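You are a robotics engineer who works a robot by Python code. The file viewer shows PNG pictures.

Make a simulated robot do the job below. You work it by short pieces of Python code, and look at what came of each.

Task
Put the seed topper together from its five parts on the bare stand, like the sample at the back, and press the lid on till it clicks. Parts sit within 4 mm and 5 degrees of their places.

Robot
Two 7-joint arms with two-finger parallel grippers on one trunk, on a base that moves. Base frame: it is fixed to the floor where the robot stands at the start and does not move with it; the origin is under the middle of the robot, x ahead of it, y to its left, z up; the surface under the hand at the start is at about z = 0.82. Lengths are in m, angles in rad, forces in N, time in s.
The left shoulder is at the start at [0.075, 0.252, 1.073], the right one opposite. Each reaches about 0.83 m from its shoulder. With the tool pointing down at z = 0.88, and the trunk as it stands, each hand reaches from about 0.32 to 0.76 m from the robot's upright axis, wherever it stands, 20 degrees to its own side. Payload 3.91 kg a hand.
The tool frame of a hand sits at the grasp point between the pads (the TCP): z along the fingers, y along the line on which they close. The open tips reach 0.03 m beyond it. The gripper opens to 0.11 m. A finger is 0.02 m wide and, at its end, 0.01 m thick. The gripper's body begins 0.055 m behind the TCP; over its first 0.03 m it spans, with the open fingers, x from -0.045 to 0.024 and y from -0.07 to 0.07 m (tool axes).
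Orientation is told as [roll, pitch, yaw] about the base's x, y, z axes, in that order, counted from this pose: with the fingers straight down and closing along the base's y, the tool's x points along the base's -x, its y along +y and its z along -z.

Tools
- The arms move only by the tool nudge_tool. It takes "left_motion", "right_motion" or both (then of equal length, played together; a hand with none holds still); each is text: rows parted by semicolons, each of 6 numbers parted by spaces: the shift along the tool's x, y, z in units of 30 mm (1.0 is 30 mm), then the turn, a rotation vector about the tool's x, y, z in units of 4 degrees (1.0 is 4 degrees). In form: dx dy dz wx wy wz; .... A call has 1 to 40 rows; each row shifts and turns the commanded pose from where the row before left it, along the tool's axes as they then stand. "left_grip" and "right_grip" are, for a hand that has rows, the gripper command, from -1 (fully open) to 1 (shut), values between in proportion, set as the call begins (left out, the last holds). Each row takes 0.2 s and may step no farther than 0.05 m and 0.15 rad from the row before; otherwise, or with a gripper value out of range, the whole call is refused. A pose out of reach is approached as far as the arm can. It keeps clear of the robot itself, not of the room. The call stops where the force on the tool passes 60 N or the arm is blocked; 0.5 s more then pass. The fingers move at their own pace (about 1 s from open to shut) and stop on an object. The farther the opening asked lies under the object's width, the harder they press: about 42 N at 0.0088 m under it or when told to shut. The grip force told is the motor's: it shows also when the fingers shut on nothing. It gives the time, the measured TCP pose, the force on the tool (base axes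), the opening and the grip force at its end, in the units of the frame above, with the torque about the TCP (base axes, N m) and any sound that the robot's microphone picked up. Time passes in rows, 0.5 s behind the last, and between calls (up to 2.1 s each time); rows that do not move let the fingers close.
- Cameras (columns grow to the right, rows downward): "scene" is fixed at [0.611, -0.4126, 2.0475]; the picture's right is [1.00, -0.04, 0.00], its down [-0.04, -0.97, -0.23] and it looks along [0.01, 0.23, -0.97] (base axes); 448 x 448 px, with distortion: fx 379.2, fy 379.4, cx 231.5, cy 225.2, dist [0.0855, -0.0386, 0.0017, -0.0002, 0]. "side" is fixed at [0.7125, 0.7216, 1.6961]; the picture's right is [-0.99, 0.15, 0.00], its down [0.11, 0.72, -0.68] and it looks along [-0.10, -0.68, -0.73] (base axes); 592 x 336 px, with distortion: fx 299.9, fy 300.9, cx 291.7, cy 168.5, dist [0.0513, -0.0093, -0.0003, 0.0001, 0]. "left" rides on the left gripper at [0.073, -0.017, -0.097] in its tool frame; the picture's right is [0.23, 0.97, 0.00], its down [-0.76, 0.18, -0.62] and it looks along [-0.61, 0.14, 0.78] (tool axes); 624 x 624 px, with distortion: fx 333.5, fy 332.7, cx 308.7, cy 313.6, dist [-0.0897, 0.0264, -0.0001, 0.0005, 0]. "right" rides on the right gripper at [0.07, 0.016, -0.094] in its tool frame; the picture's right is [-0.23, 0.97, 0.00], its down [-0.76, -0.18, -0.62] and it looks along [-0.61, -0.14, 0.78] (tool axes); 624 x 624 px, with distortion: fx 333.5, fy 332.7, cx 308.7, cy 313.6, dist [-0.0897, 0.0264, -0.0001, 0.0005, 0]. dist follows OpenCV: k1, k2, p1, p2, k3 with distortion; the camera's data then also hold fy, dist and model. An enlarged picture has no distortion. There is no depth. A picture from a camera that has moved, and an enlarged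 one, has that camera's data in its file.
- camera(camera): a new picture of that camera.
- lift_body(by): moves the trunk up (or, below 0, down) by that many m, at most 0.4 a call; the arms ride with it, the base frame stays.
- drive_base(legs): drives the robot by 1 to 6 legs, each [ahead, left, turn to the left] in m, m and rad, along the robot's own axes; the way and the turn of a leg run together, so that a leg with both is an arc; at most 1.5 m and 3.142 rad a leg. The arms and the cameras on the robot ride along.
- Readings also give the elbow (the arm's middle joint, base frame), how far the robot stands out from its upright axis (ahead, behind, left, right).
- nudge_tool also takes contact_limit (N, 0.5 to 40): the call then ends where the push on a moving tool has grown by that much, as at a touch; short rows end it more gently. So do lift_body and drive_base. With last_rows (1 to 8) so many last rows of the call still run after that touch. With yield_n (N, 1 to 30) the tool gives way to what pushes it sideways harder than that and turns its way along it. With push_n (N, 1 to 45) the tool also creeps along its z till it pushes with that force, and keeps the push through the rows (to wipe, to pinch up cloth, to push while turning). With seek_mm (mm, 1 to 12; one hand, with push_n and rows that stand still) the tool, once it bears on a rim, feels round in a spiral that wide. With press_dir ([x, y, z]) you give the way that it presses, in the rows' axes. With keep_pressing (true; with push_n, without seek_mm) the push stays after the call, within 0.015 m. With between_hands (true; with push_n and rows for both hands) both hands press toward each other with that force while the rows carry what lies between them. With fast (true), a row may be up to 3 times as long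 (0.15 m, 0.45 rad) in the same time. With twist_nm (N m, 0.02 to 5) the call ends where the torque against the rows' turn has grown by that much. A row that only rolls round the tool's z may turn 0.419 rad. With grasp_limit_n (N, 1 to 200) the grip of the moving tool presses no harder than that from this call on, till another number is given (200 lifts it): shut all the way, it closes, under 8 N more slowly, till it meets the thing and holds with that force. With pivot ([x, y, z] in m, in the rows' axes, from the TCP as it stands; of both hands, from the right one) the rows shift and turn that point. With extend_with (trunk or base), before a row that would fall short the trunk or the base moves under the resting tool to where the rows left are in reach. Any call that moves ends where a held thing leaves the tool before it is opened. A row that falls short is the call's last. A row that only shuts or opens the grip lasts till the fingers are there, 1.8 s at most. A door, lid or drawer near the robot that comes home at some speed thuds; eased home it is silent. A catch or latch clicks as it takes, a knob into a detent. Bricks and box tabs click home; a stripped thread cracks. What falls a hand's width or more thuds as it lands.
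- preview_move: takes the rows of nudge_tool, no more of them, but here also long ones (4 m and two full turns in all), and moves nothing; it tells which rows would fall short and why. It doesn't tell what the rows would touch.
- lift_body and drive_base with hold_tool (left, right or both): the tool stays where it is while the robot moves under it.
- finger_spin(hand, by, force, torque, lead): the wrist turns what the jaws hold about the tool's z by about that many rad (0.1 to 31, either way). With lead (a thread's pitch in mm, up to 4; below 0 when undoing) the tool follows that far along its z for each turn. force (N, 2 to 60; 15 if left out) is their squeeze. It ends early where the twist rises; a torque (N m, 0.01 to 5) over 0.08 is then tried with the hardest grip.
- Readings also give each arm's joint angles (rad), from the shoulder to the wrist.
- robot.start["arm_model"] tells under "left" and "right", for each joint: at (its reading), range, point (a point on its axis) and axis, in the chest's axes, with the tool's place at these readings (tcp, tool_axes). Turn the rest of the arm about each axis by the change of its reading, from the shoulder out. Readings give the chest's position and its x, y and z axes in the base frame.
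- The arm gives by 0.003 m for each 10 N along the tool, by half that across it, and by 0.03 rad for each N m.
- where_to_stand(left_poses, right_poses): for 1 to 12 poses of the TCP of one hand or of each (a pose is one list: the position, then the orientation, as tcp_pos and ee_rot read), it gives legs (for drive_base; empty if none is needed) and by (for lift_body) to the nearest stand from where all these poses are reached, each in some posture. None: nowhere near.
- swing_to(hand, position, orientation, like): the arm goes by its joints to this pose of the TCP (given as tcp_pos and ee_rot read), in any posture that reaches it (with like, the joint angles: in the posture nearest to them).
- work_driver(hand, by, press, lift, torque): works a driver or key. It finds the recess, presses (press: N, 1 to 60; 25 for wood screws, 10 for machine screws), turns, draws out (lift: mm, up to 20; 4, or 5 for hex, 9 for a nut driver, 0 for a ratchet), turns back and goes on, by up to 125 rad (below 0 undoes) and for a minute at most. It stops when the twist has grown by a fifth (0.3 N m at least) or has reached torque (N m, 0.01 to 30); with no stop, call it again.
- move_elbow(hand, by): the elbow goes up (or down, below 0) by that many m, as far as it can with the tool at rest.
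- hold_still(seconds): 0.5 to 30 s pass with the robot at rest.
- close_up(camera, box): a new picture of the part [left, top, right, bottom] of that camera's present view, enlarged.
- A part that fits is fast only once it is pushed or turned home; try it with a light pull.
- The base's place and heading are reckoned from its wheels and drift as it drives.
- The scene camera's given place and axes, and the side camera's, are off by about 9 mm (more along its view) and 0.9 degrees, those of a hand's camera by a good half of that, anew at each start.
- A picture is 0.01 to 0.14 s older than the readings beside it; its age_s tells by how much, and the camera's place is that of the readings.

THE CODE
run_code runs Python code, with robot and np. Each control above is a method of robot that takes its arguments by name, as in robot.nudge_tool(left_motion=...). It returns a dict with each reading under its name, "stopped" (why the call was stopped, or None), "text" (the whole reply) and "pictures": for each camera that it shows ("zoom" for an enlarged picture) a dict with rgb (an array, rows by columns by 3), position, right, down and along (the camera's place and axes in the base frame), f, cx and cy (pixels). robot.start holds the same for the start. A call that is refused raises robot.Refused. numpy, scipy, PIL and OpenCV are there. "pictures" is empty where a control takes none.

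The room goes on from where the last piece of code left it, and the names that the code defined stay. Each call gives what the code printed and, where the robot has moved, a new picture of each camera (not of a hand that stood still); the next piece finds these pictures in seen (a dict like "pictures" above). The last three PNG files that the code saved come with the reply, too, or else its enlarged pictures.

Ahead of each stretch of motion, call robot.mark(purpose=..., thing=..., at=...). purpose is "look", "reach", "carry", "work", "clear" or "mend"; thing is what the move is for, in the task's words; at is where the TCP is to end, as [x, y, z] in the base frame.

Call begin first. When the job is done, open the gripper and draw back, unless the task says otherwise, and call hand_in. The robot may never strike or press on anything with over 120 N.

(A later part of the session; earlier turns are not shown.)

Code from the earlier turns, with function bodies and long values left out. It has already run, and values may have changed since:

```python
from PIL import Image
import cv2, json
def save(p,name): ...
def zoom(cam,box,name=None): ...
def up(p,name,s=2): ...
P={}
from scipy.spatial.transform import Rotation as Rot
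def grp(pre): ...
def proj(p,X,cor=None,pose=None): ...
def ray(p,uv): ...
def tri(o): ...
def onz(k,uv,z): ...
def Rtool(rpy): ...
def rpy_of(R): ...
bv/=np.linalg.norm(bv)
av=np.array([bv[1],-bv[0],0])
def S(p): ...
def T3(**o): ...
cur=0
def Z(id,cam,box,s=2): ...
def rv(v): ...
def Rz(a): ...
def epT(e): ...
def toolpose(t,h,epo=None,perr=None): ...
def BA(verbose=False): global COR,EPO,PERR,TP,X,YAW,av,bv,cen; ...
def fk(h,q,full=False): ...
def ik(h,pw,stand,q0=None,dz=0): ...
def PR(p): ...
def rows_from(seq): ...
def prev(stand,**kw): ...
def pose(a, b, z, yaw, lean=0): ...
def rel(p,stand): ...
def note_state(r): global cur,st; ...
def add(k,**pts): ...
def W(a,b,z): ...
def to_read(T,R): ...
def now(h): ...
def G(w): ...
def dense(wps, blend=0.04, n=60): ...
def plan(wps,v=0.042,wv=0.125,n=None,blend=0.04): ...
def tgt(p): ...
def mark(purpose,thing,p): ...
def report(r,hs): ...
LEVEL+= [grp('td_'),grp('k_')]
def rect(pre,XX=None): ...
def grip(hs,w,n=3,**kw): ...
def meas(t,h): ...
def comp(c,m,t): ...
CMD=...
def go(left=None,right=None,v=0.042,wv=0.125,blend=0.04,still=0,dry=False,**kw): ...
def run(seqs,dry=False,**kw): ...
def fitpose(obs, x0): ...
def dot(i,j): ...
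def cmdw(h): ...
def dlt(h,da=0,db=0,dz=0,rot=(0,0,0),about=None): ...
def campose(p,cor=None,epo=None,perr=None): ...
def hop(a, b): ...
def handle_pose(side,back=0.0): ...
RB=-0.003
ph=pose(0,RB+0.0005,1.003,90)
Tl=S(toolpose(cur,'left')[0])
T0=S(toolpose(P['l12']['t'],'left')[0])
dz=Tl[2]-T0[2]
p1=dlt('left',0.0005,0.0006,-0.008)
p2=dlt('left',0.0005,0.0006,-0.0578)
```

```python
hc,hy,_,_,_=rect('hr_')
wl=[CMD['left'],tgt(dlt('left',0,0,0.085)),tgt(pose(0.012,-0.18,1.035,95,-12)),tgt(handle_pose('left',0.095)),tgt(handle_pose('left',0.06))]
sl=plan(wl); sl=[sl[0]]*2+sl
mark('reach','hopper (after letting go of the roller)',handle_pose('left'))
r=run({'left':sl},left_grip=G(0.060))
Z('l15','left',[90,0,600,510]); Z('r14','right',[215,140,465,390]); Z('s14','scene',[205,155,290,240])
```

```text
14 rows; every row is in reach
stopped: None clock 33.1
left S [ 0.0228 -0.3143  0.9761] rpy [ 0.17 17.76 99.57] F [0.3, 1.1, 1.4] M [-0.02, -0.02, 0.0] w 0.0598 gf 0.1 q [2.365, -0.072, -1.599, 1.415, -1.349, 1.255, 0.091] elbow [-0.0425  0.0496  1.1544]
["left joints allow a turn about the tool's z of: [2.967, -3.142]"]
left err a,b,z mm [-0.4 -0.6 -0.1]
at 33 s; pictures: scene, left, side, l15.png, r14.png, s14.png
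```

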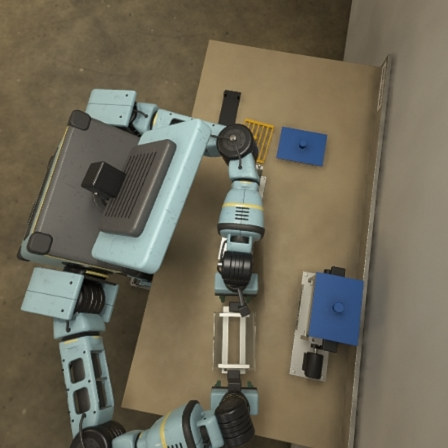

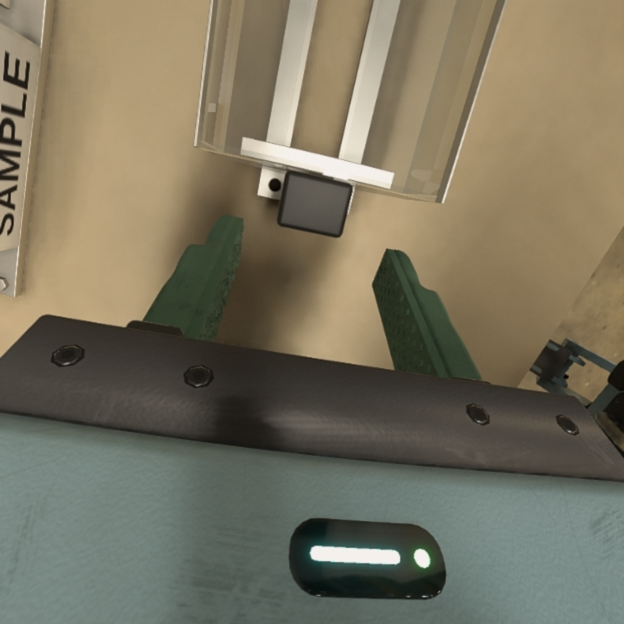

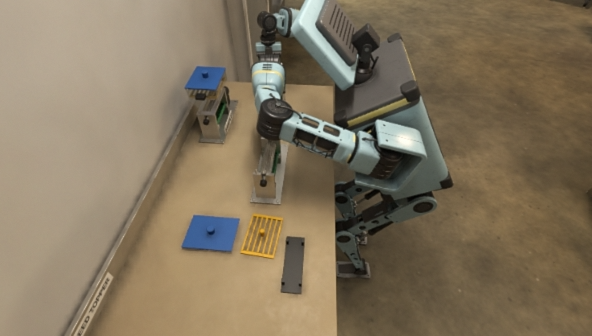

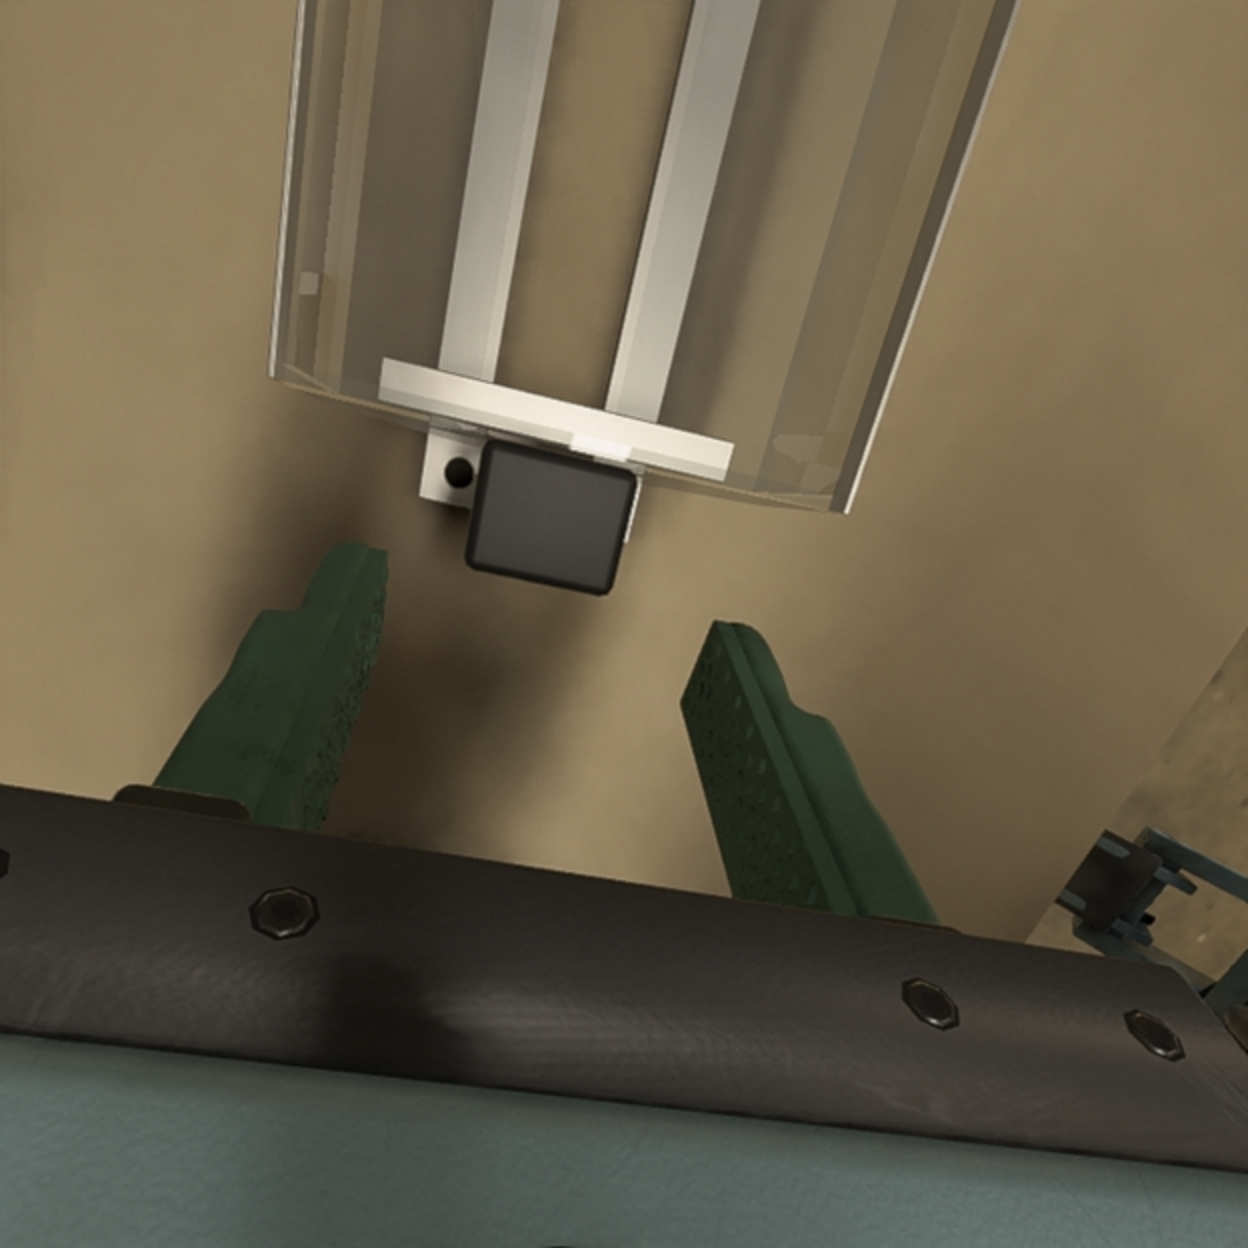

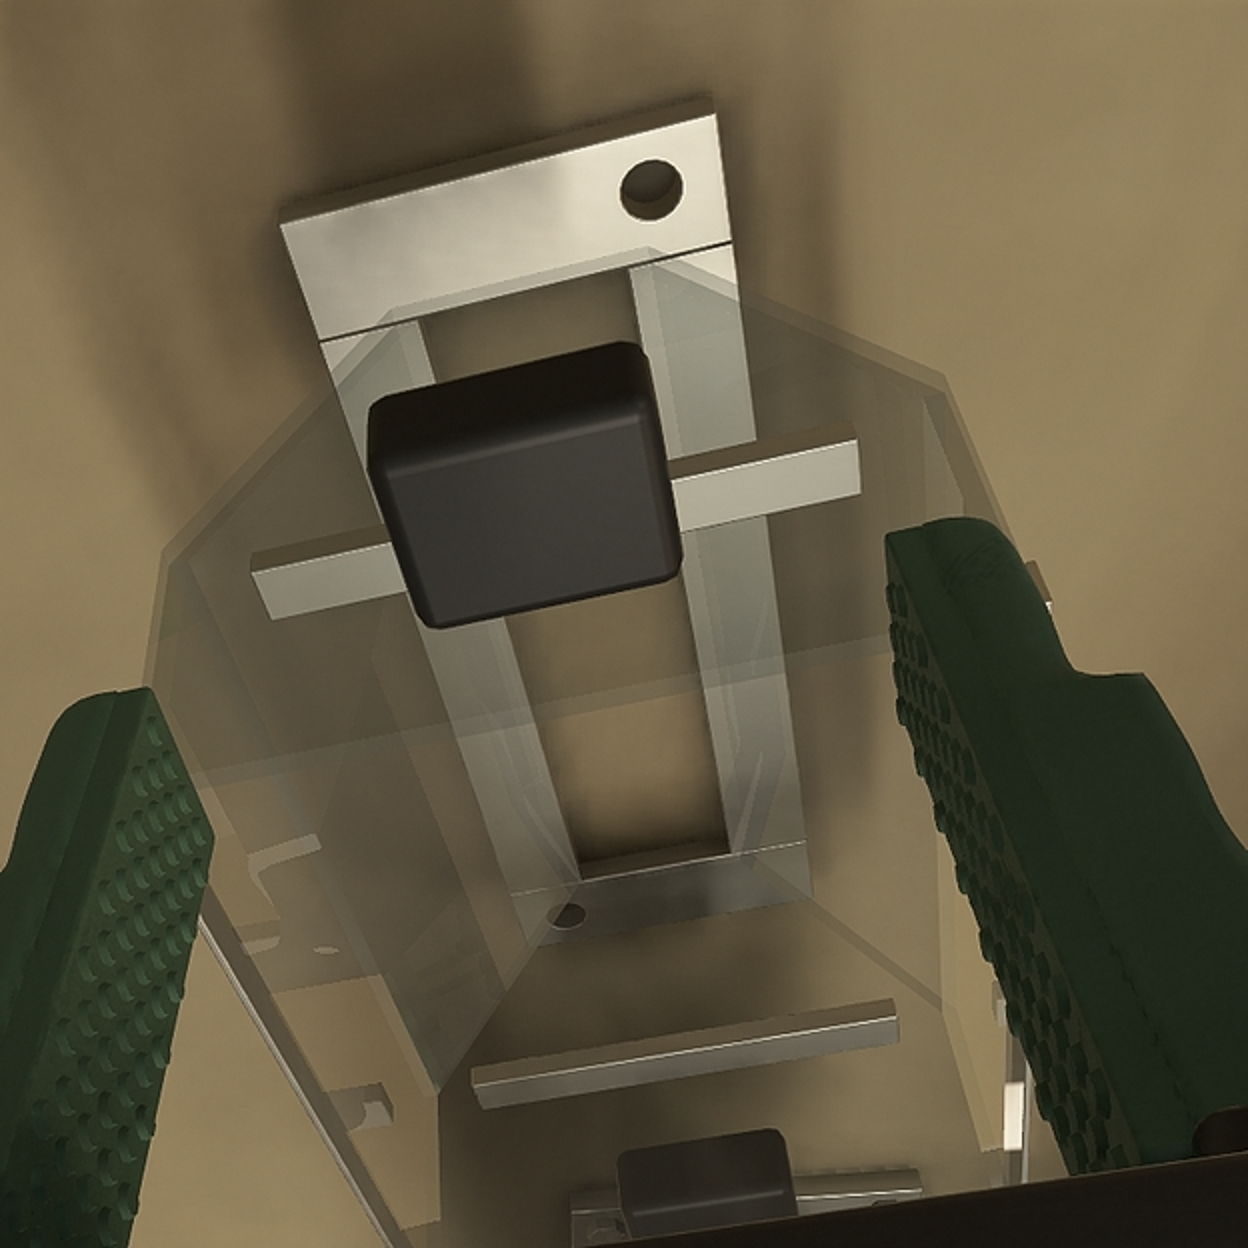

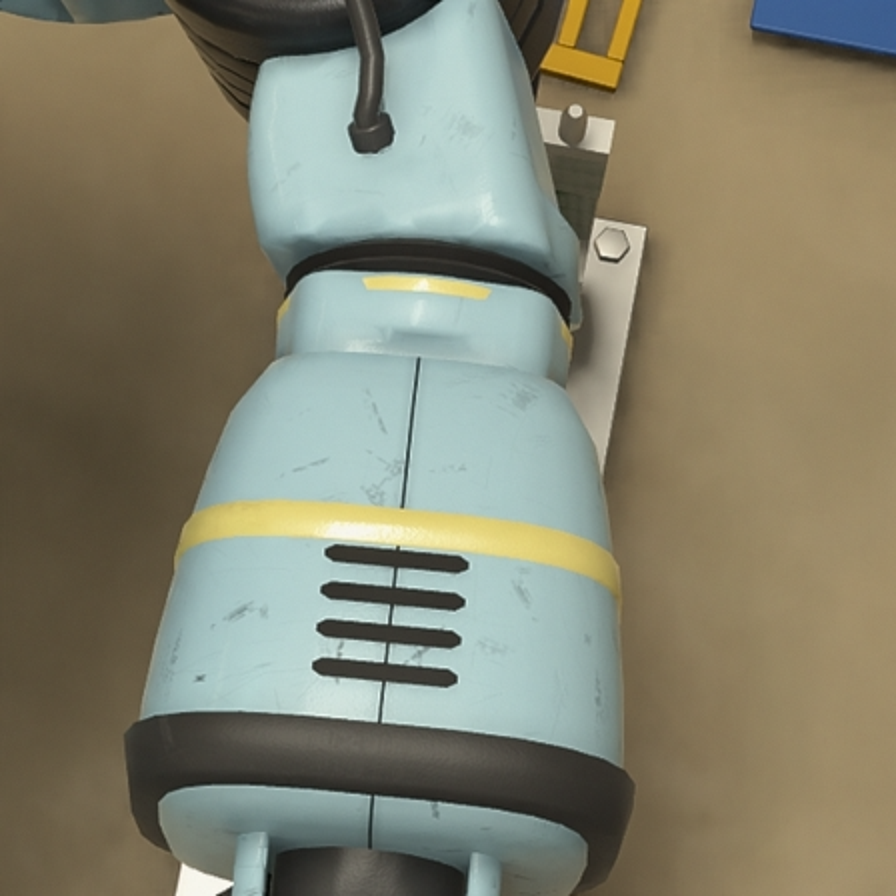

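```python
add('s4',ho_nL=(303,162),ho_fL=(606,168),hl_fL=(605,200),hl_fR=(601,677),ho_nR=(288,706),ho_fR=(601,712))
add('l15',hl_fL=(384,358),hl_nL=(734,444),ho_fL=(378,399),ho_nL=(724,480),h_hL=(458,472),h_fL=(419,496),hr_fL=(271,377),hr_nL=(847,513))
add('r14',ho_fR=(251,572),hl_fR=(273,619),ho_nR=(857,438),hl_nR=(860,492),h_hR=(651,190),h_nR=(716,114),h_fR=(280,226),h_hL=(566,915),hl_fL=(472,1086),hl_nL=(896,1015))
add('r5',hl_fL=(1009,639),ho_fL=(1053,621),ho_nL=(919,164),hl_fR=(426,874),ho_fR=(389,890),ho_nR=(188,508))
LEVEL+=[grp('hl_')+grp('ho_')]
BA()
for pre in('h_','hr_','hl_','ho_'): print(pre,rect(pre))
print(S(X['h_hL']),S(X['h_hR']),np.linalg.norm(X['h_hL']-X['h_hR']),np.linalg.norm(X['pinL']-X['pinR']))
for h in('left','right'):
    T,R=toolpose(cur,h); Tc,Rc=cmdw(h); print(h,S(T),S(Tc),np.degrees(Rot.from_matrix(R@Rc.T).as_rotvec()))
Z('d18','side',[220,150,319,206]); 
hc,hy,_,_,_=rect('hr_')
def overlay(k,segs,name):
    im=np.array(Image.open(k+'.png'))
    for a,b in segs:
        u=proj(P[k],np.array([a,b])); cv2.line(im,tuple(int(round(v*16)) for v in u[0]),tuple(int(round(v*16)) for v in u[1]),(255,0,0),1,cv2.LINE_AA,4)
    Image.fromarray(im).save(name)
import itertools
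def boxsegs(f,A,B,C):
    pts={i:f(A[i[0]],B[i[1]],C[i[2]]) for i in itertools.product((0,1),repeat=3)}
    return [(pts[i],pts[j]) for i in pts for j in pts if i<j and sum(a!=b for a,b in zip(i,j))==1]
overlay('r14',boxsegs(lambda a,b,z:W(*hop(a,b),z),(-.018,.018),(-.109,-.079),(0.895,0.913)),'o.png')
```

```text
rms 1.3084791398062454
  out hr_nL d4 [ 0.2 -4.1]
  out t_nL d4 [-2.9  3.8]
  out lefttip(1, -1) l4 [-0.1  5.7]
  out righttip(-1, -1) r4 [ 3.1 -2.8]
  out righttip(-1, 1) r1 [2.8 5.5]
scene [-0.0007  0.0015 -0.0127  0.019   0.0085  0.0131] [0.0011 0.001  0.0008 0.0008 0.001  0.0011]
side [ 0.0012 -0.005  -0.0062 -0.0074 -0.0017  0.0055] [0.0012 0.0008 0.0009 0.0006 0.001  0.001 ]
left [-0.0012  0.0049  0.0021  0.0036 -0.0033  0.0086] [0.0003 0.0004 0.0005 0.0013 0.0012 0.001 ]
right [-0.0035 -0.0042 -0.0172 -0.007  -0.0133 -0.0003] [0.0003 0.0004 0.0005 0.0011 0.0011 0.0009]
TP [ 0.0097  0.0007  0.03    0.0055  0.0164 -0.049 ] EPO {0: array([0., 0., 0., 0.]), 1: array([ 0.001 , -0.0028, -0.0061,  0.0001])}
PERR {(0, 'left'): [-0.3, 0.4, 0.6, 1.7, 0.2, -0.9], (0, 'right'): [0.3, -0.4, -1.0, -1.1, -0.2, -0.8], (1, 'left'): [-0.4, 0.2, -0.3, -0.9, 1.3, 0.5], (1, 'right'): [-0.2, -0.4, 0.3, -0.8, -0.3, -0.2], (2, 'left'): [0.1, -0.3, -0.2, -0.5, 0.0, -0.5], (2, 'right'): [0.1, -0.4, -0.5, -0.8, -0.1, 0.8], (4, 'right'): [0.1, 0.1, 0.1, 0.1, 0.1, -0.2], (5, 'right'): [-0.1, -0.3, 0.3, -0.3, -0.1, -0.0], (6, 'right'): [0.5, -0.0, 0.4, -0.4, 0.5, 0.6], (8, 'left'): [0.0, -0.1, -0.3, -0.1, 0.3, 0.0], (9, 'left'): [-0.2, 0.3, 0.0, 0.1, -0.0, -0.3], (11, 'left'): [0.8, 0.6, -0.2, 1.0, -0.6, 0.4], (11, 'right'): [-0.4, 0.3, 0.6, 1.1, 1.1, -0.3]}
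stand [ 0.6829 -0.0384  0.9544] -13.865748367333442 sd [0.0005 0.0005 0.0007] len 0.3138921055117619
h_ (array([ 0.0433, -0.4337,  0.8248]), np.float64(9.510703078270485), np.float64(9.467736530984093), np.float64(0.19532948608904444), np.float64(0.07135718492824986))
hr_ (array([ 0.0433, -0.4336,  0.929 ]), np.float64(9.535451148723991), np.float64(9.547372295557697), np.float64(0.15753134006163994), np.float64(0.11782666270751904))
hl_ (array([ 0.0432, -0.4336,  0.8849]), np.float64(9.519181881707388), np.float64(9.55994240602973), np.float64(0.13272533335472583), np.float64(0.08937010194504064))
ho_ (array([ 0.0433, -0.4338,  0.8849]), np.float64(9.54843826408454), np.float64(9.630002108593539), np.float64(0.15124138700731635), np.float64(0.08941671318364096))
[ 0.0525 -0.343   0.8249] [ 0.0342 -0.5246  0.825 ] 0.18261284961391983 0.1824018983140999
left [ 0.0234 -0.3134  0.9759] [ 0.0232 -0.3136  0.9763] [0.3074 0.1127 0.0311]
right [ 0.0624 -0.5459  0.9895] [ 0.0616 -0.5428  0.9887] [-0.0227  0.1234 -0.0653]
at 33 s; pictures: d18.png, o.png
```

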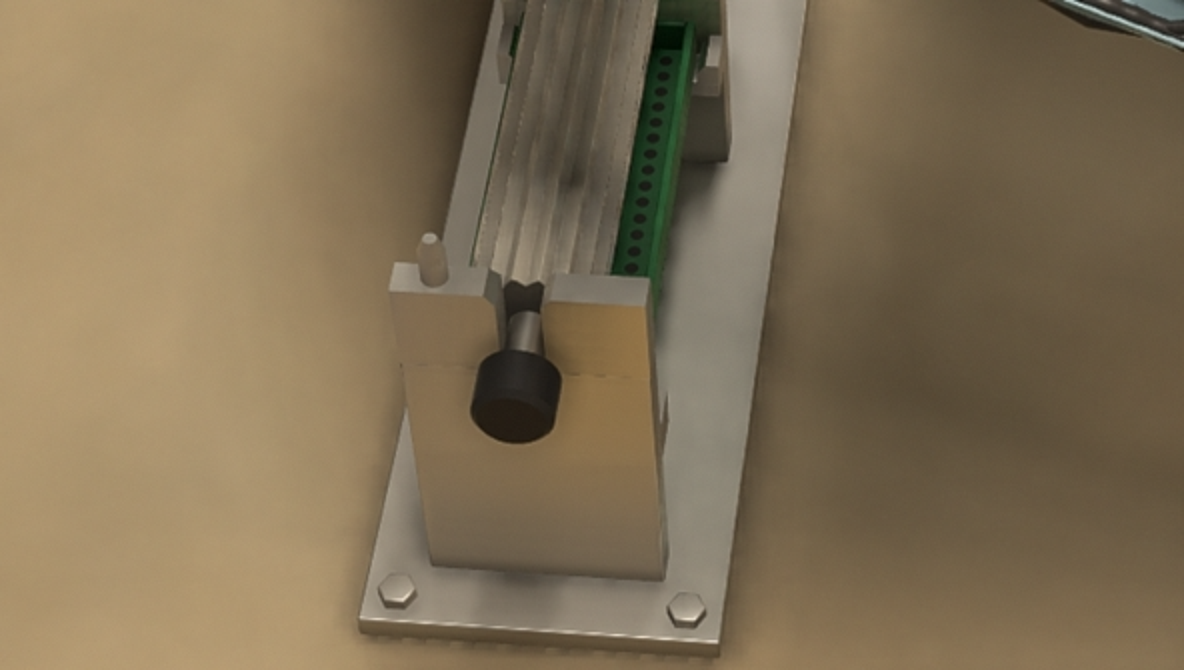

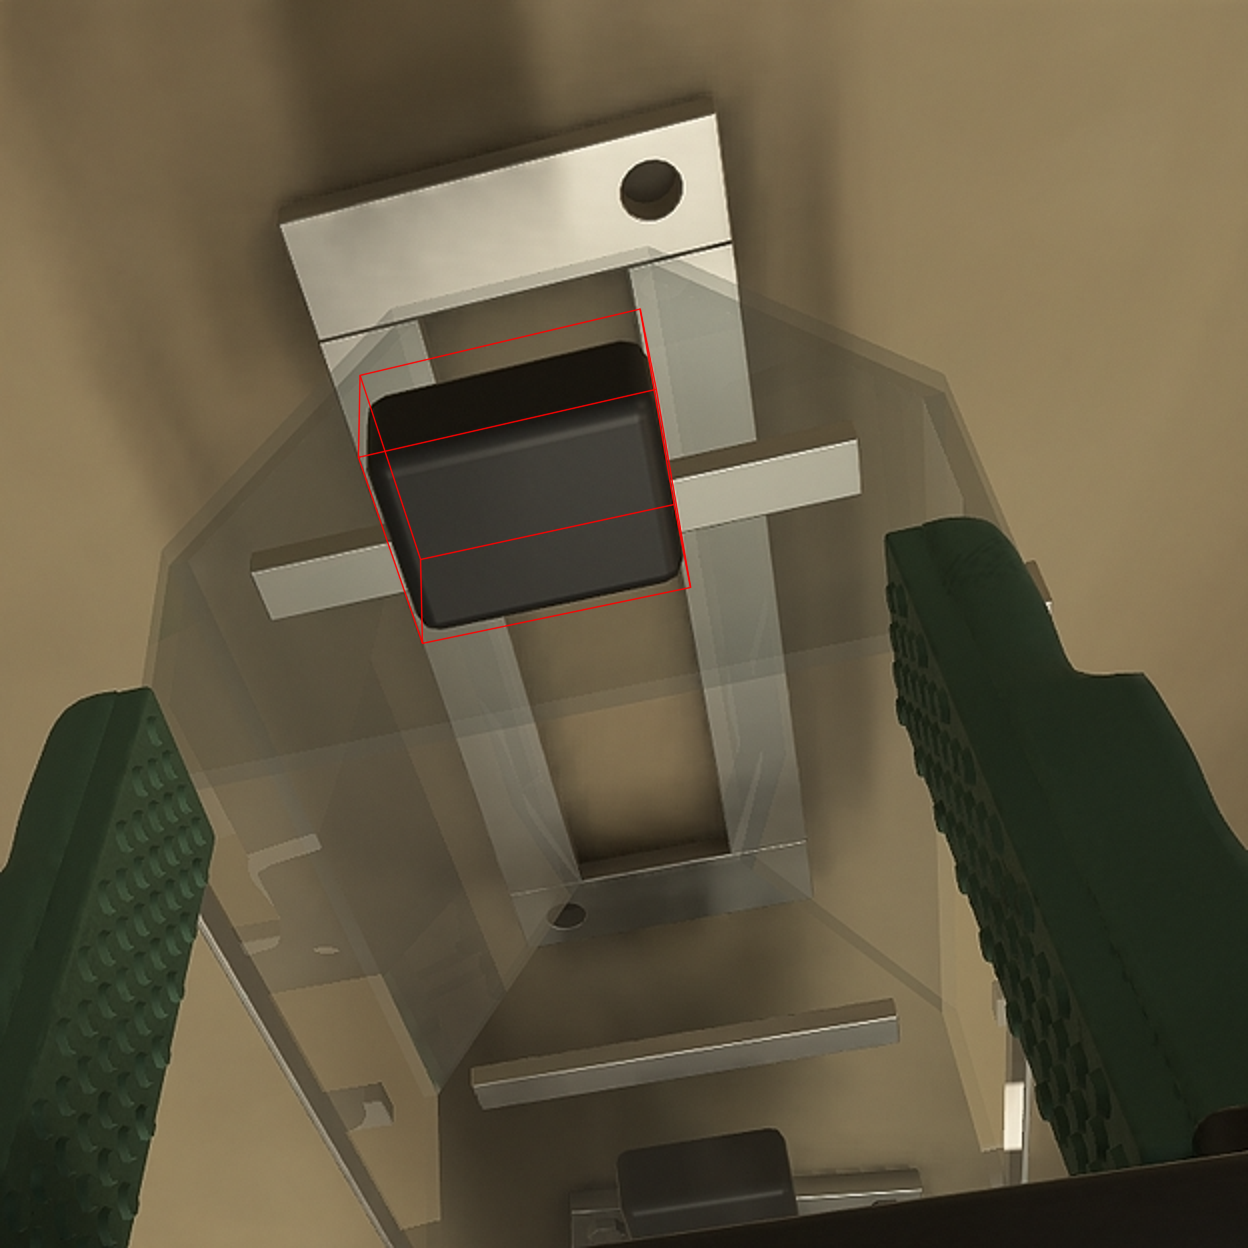

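```python
def rebase(*hs):
    for h in hs: CMD[h]=(now(h)[0],CMD[h][1])
rebase('right')
mark('reach','hopper',handle_pose('right'))
r=go(left=[handle_pose('left')],right=[handle_pose('right')],v=0.022)
if r and not r['stopped'] and max(np.linalg.norm(r[h+'_wrist_force']) for h in('left','right'))<4:
    r=grip(['left','right'],0,n=1,grasp_limit_n=25)
    Z('l16','left',[60,0,600,540]); Z('r15','right',[140,90,540,490])
```

```text
6 rows; every row is in reach
stopped: None clock 34.8
left S [ 0.0259 -0.3313  0.9192] rpy [ 0.17 17.76 99.58] F [0.4, 0.4, 0.8] M [0.01, 0.01, -0.01] w 0.0598 gf 0.0 q [2.276, -0.131, -1.669, 1.368, -1.424, 1.18, 0.093] elbow [-0.0403  0.0326  1.1202]
right S [ 0.057  -0.5279  0.9204] rpy [ 0.06 -9.91 99.46] F [-0.6, 0.0, 0.6] M [0.0, 0.01, 0.01] w 0.0696 gf 0.0 q [2.231, 1.183, -1.606, 1.751, 1.784, -1.562, -1.168] elbow [-0.2105 -0.6963  1.0925]
["left joints allow a turn about the tool's z of: [2.967, -2.967]", "right joints allow a turn about the tool's z of: [4.189, -1.745]"]
left err a,b,z mm [-0.3  0.8 -0.1]
right err a,b,z mm [-2.6  3.2  0.6]
stopped: None clock 36.5
left S [ 0.0258 -0.331   0.9192] rpy [ 0.06 18.16 99.52] F [-1.2, 0.0, 0.3] M [-0.11, 0.04, -0.02] w 0.036 gf 22.8 q [2.274, -0.126, -1.669, 1.375, -1.426, 1.173, 0.094] elbow [-0.0411  0.0303  1.1191]
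right S [ 0.0572 -0.5278  0.9204] rpy [-0.06 -9.91 99.46] F [-0.9, -0.5, 0.4] M [0.04, -0.11, 0.03] w 0.0355 gf 25.0 q [2.231, 1.183, -1.606, 1.751, 1.784, -1.56, -1.168] elbow [-0.2105 -0.6963  1.0925]
["left joints allow a turn about the tool's z of: [2.967, -2.967]", "right joints allow a turn about the tool's z of: [4.189, -1.745]"]
at 37 s; pictures: scene, right, left, side, l16.png, r15.png
```

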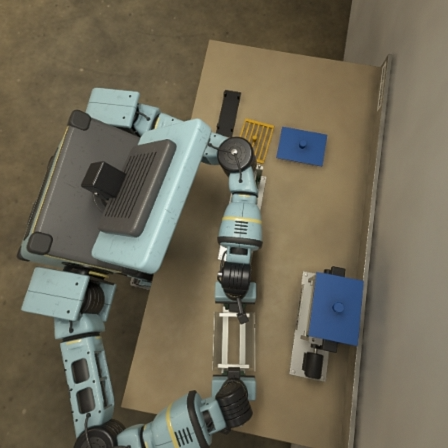

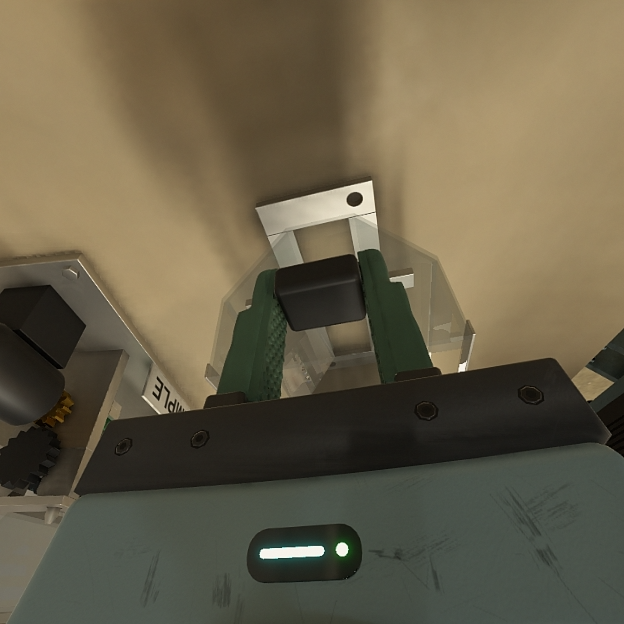

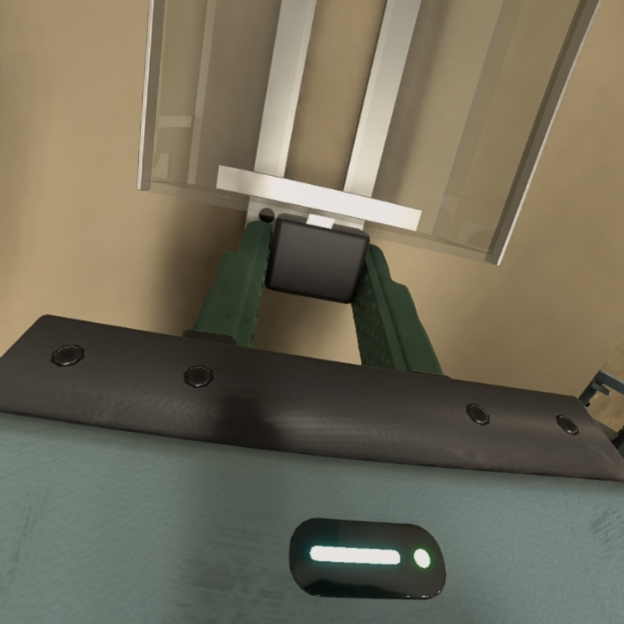

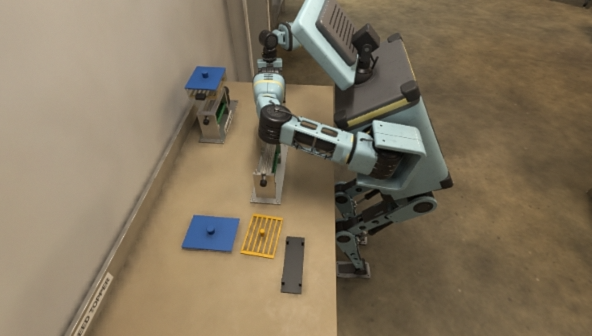

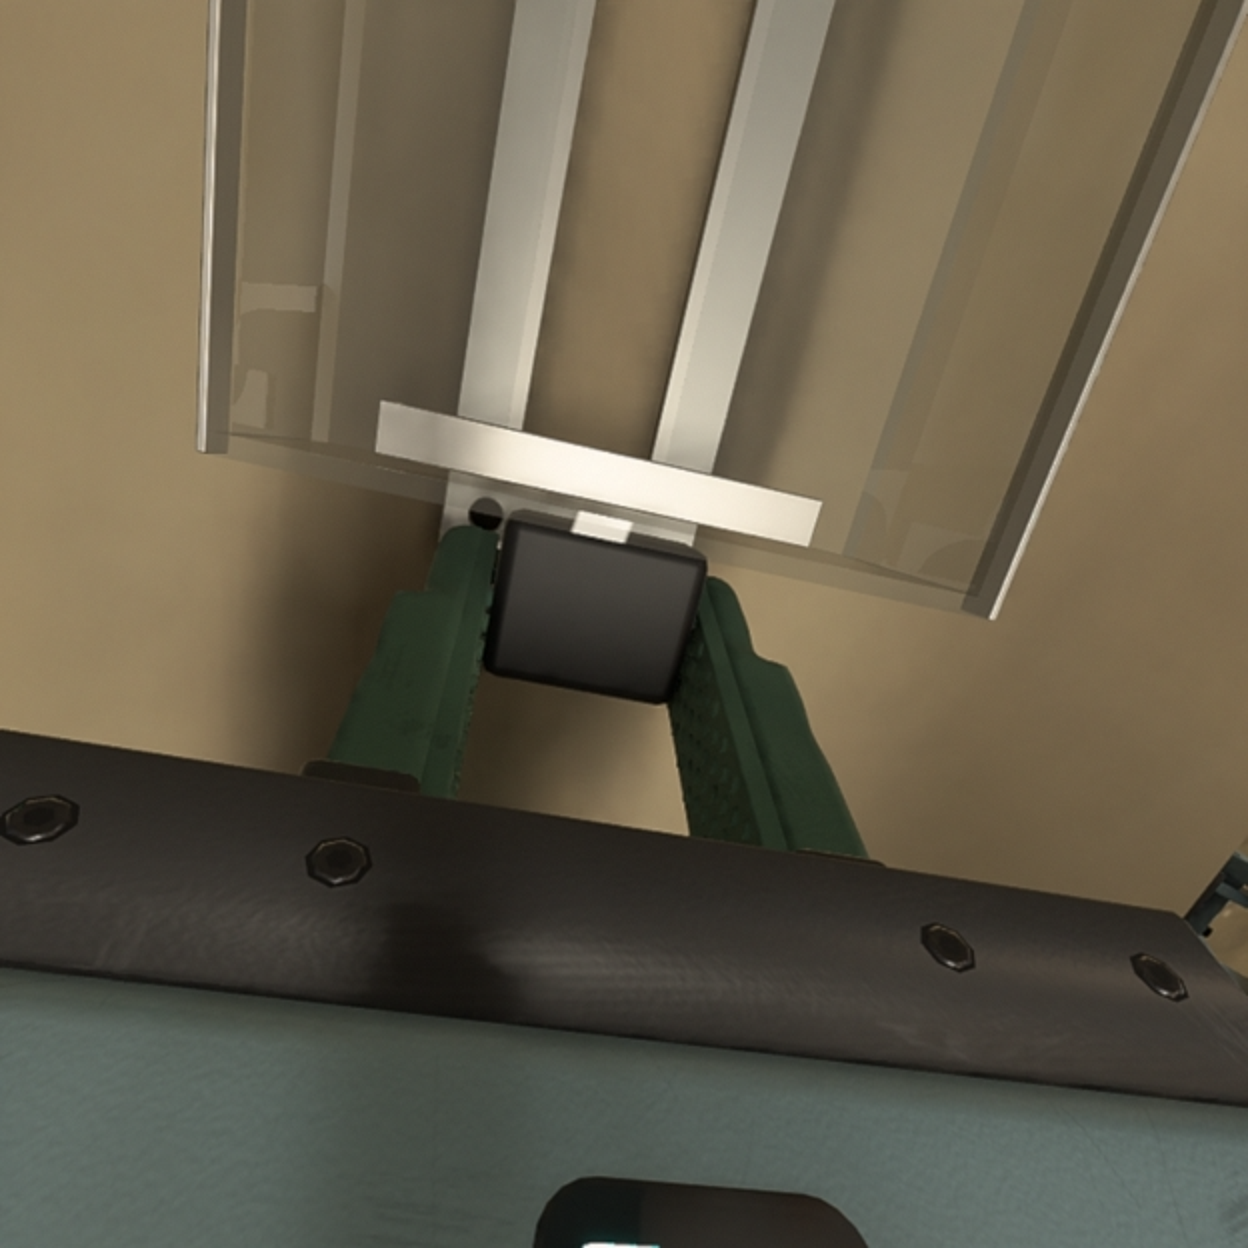

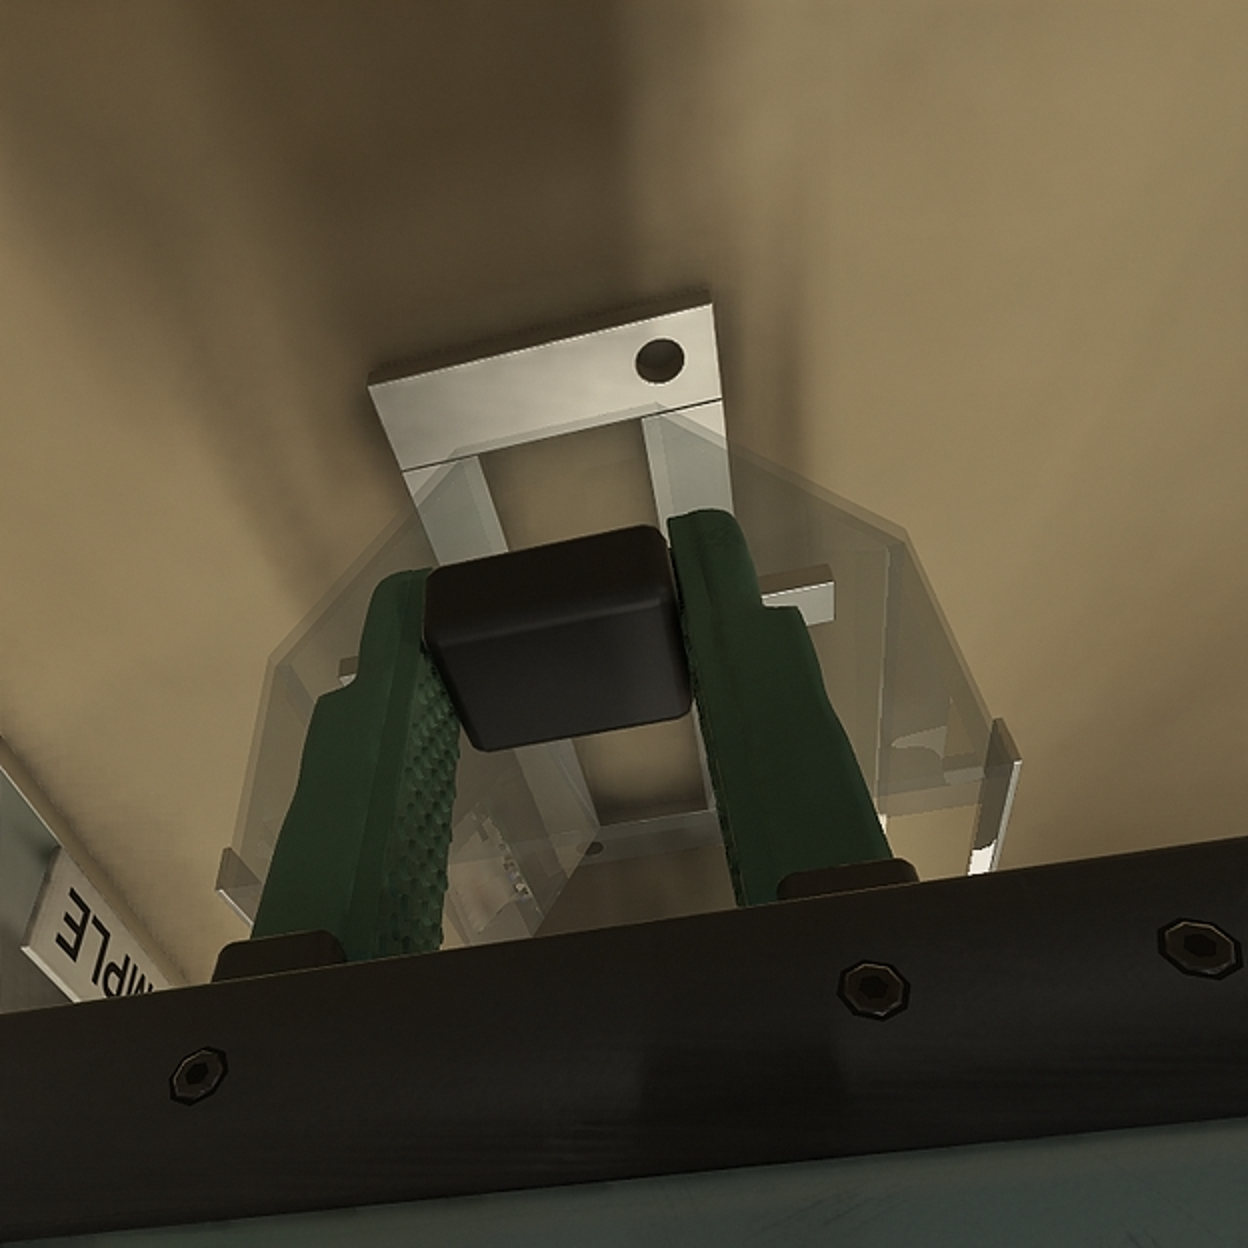

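```python
CMD['right']=(CMD['right'][0]-0.0013*av+0.0033*bv,CMD['right'][1])
A3=np.array([av,bv,[0,0,1]]).T
ZT=0.819
HL={n:Rz(-np.radians(hy))@(S(X[n])-np.array([hc[0],hc[1],ZT])) for n in X if n[0]=='h'}
def hobs(k,**pts): return [(k,HL[n],uv) for n,uv in pts.items()]
ol=hobs('l16',hl_fL=(381,401),hl_nL=(822,502),ho_fL=(376,451),ho_nL=(809,546),h_hL=(485,514),hr_fL=(199,451),hr_nL=(995,619))
orr=hobs('r15',h_hR=(660,360),h_nR=(712,304),h_fR=(369,387),hr_nR=(1020,762),hr_fR=(217,891),ho_nR=(833,582))
x1=fitpose(ol,(hc[0],hc[1],ZT)); x2=fitpose(orr,(hc[0],hc[1],ZT)); x=fitpose(ol+orr,(hc[0],hc[1],ZT))
def carry2(O0,wps,dry=False,still=0,v=0.04,blend=0.05,**kw):
    path=plan([O0]+wps,v=v,blend=blend); path+= [path[-1]]*still; seqs={}
    for h in('left','right'):
        T,R=cmdw(h); seqs[h]=[to_read(To+Ro@O0[1].T@(T-O0[0]),Ro@O0[1].T@R) for To,Ro in path]
    return run(seqs,dry,**kw)
O0=(W(x[0],x[1],ZT),Rz(x[5]))
wps=[(W(x[0],x[1],ZT+0.07),Rz(x[5])),(W(0.022,-0.29,ZT+0.175),Rz(x[5]*0.6)),(W(0,-0.012,ZT+0.178),Rz(0)),(W(0,0,ZT+0.160),Rz(0))]
carry2(O0,wps,dry=True)
```

```text
fit [ 0.0432 -0.4335  0.8205] [-0.19 -0.19  9.52] res [-0.6 -0.9  1.6 -0.6 -1.4  0.6  0.4 -0.3  0.   1.2  0.9 -0.1 -1.   0.5]
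fit [ 0.0417 -0.4336  0.8193] [ 0.01 -0.06  9.52] res [-0.1  1.   0.8 -0.6 -1.3  0.5 -0.3  0.5  0.3 -0.5  0.6 -0.8]
fit [ 0.0425 -0.4332  0.8195] [ 0.2  -0.25  9.11] res [ 1.7 -2.   1.1  1.3  0.5 -0.7 -0.1  1.3  0.1  2.   4.5 -5.  -2.1  1.1 -0.9  3.1  0.1  1.9 -2.   1.1 -0.8  1.  -0.8 -0.8 -0.3  0.7]
16 rows; every row is in reach
at 37 s; pictures: scene, side
```

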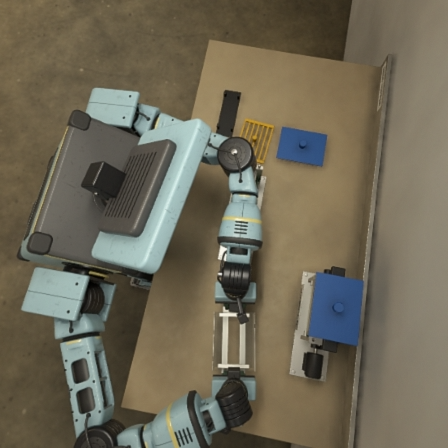

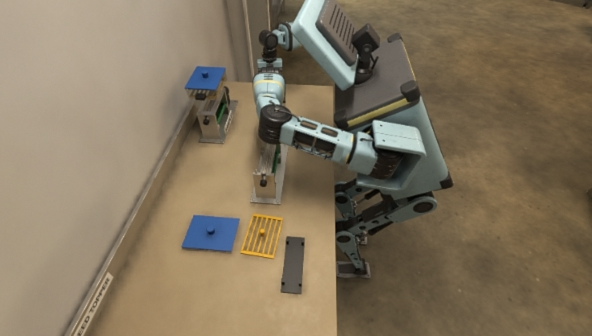

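```python
mark('carry','hopper',pose(0,-0.096,1.056,90,10))
r=carry2(O0,wps,v=0.035,still=1)
Z('l17','left',[120,40,520,440]); Z('r16','right',[200,70,480,350]); Z('s15','scene',[200,150,300,250])
```

```text
19 rows; every row is in reach
stopped: None clock 40.7
left S [0.001  0.1025 1.0805] rpy [-0.29 17.76 90.18] F [-1.3, 3.8, -3.4] M [0.08, -0.02, -0.24] w 0.036 gf 23.7 q [2.421, 1.059, -1.342, 1.953, -1.066, 1.695, -0.541] elbow [-0.1838  0.3773  1.1319]
right S [ 0.0012 -0.0955  1.0805] rpy [  0.11 -10.14  90.35] F [0.8, -3.2, -1.0] M [0.23, -0.06, -0.16] w 0.0355 gf 25.0 q [2.574, 0.166, -1.525, 1.581, 2.044, -1.504, -0.129] elbow [-0.0614 -0.4269  1.2197]
["left joints allow a turn about the tool's z of: [2.618, -3.665]", "right joints allow a turn about the tool's z of: [3.316, -2.967]"]
left err a,b,z mm [1.  0.1 1.2]
right err a,b,z mm [0.6 0.4 0.7]
at 41 s; pictures: scene, right, left, side, l17.png, r16.png, s15.png
```

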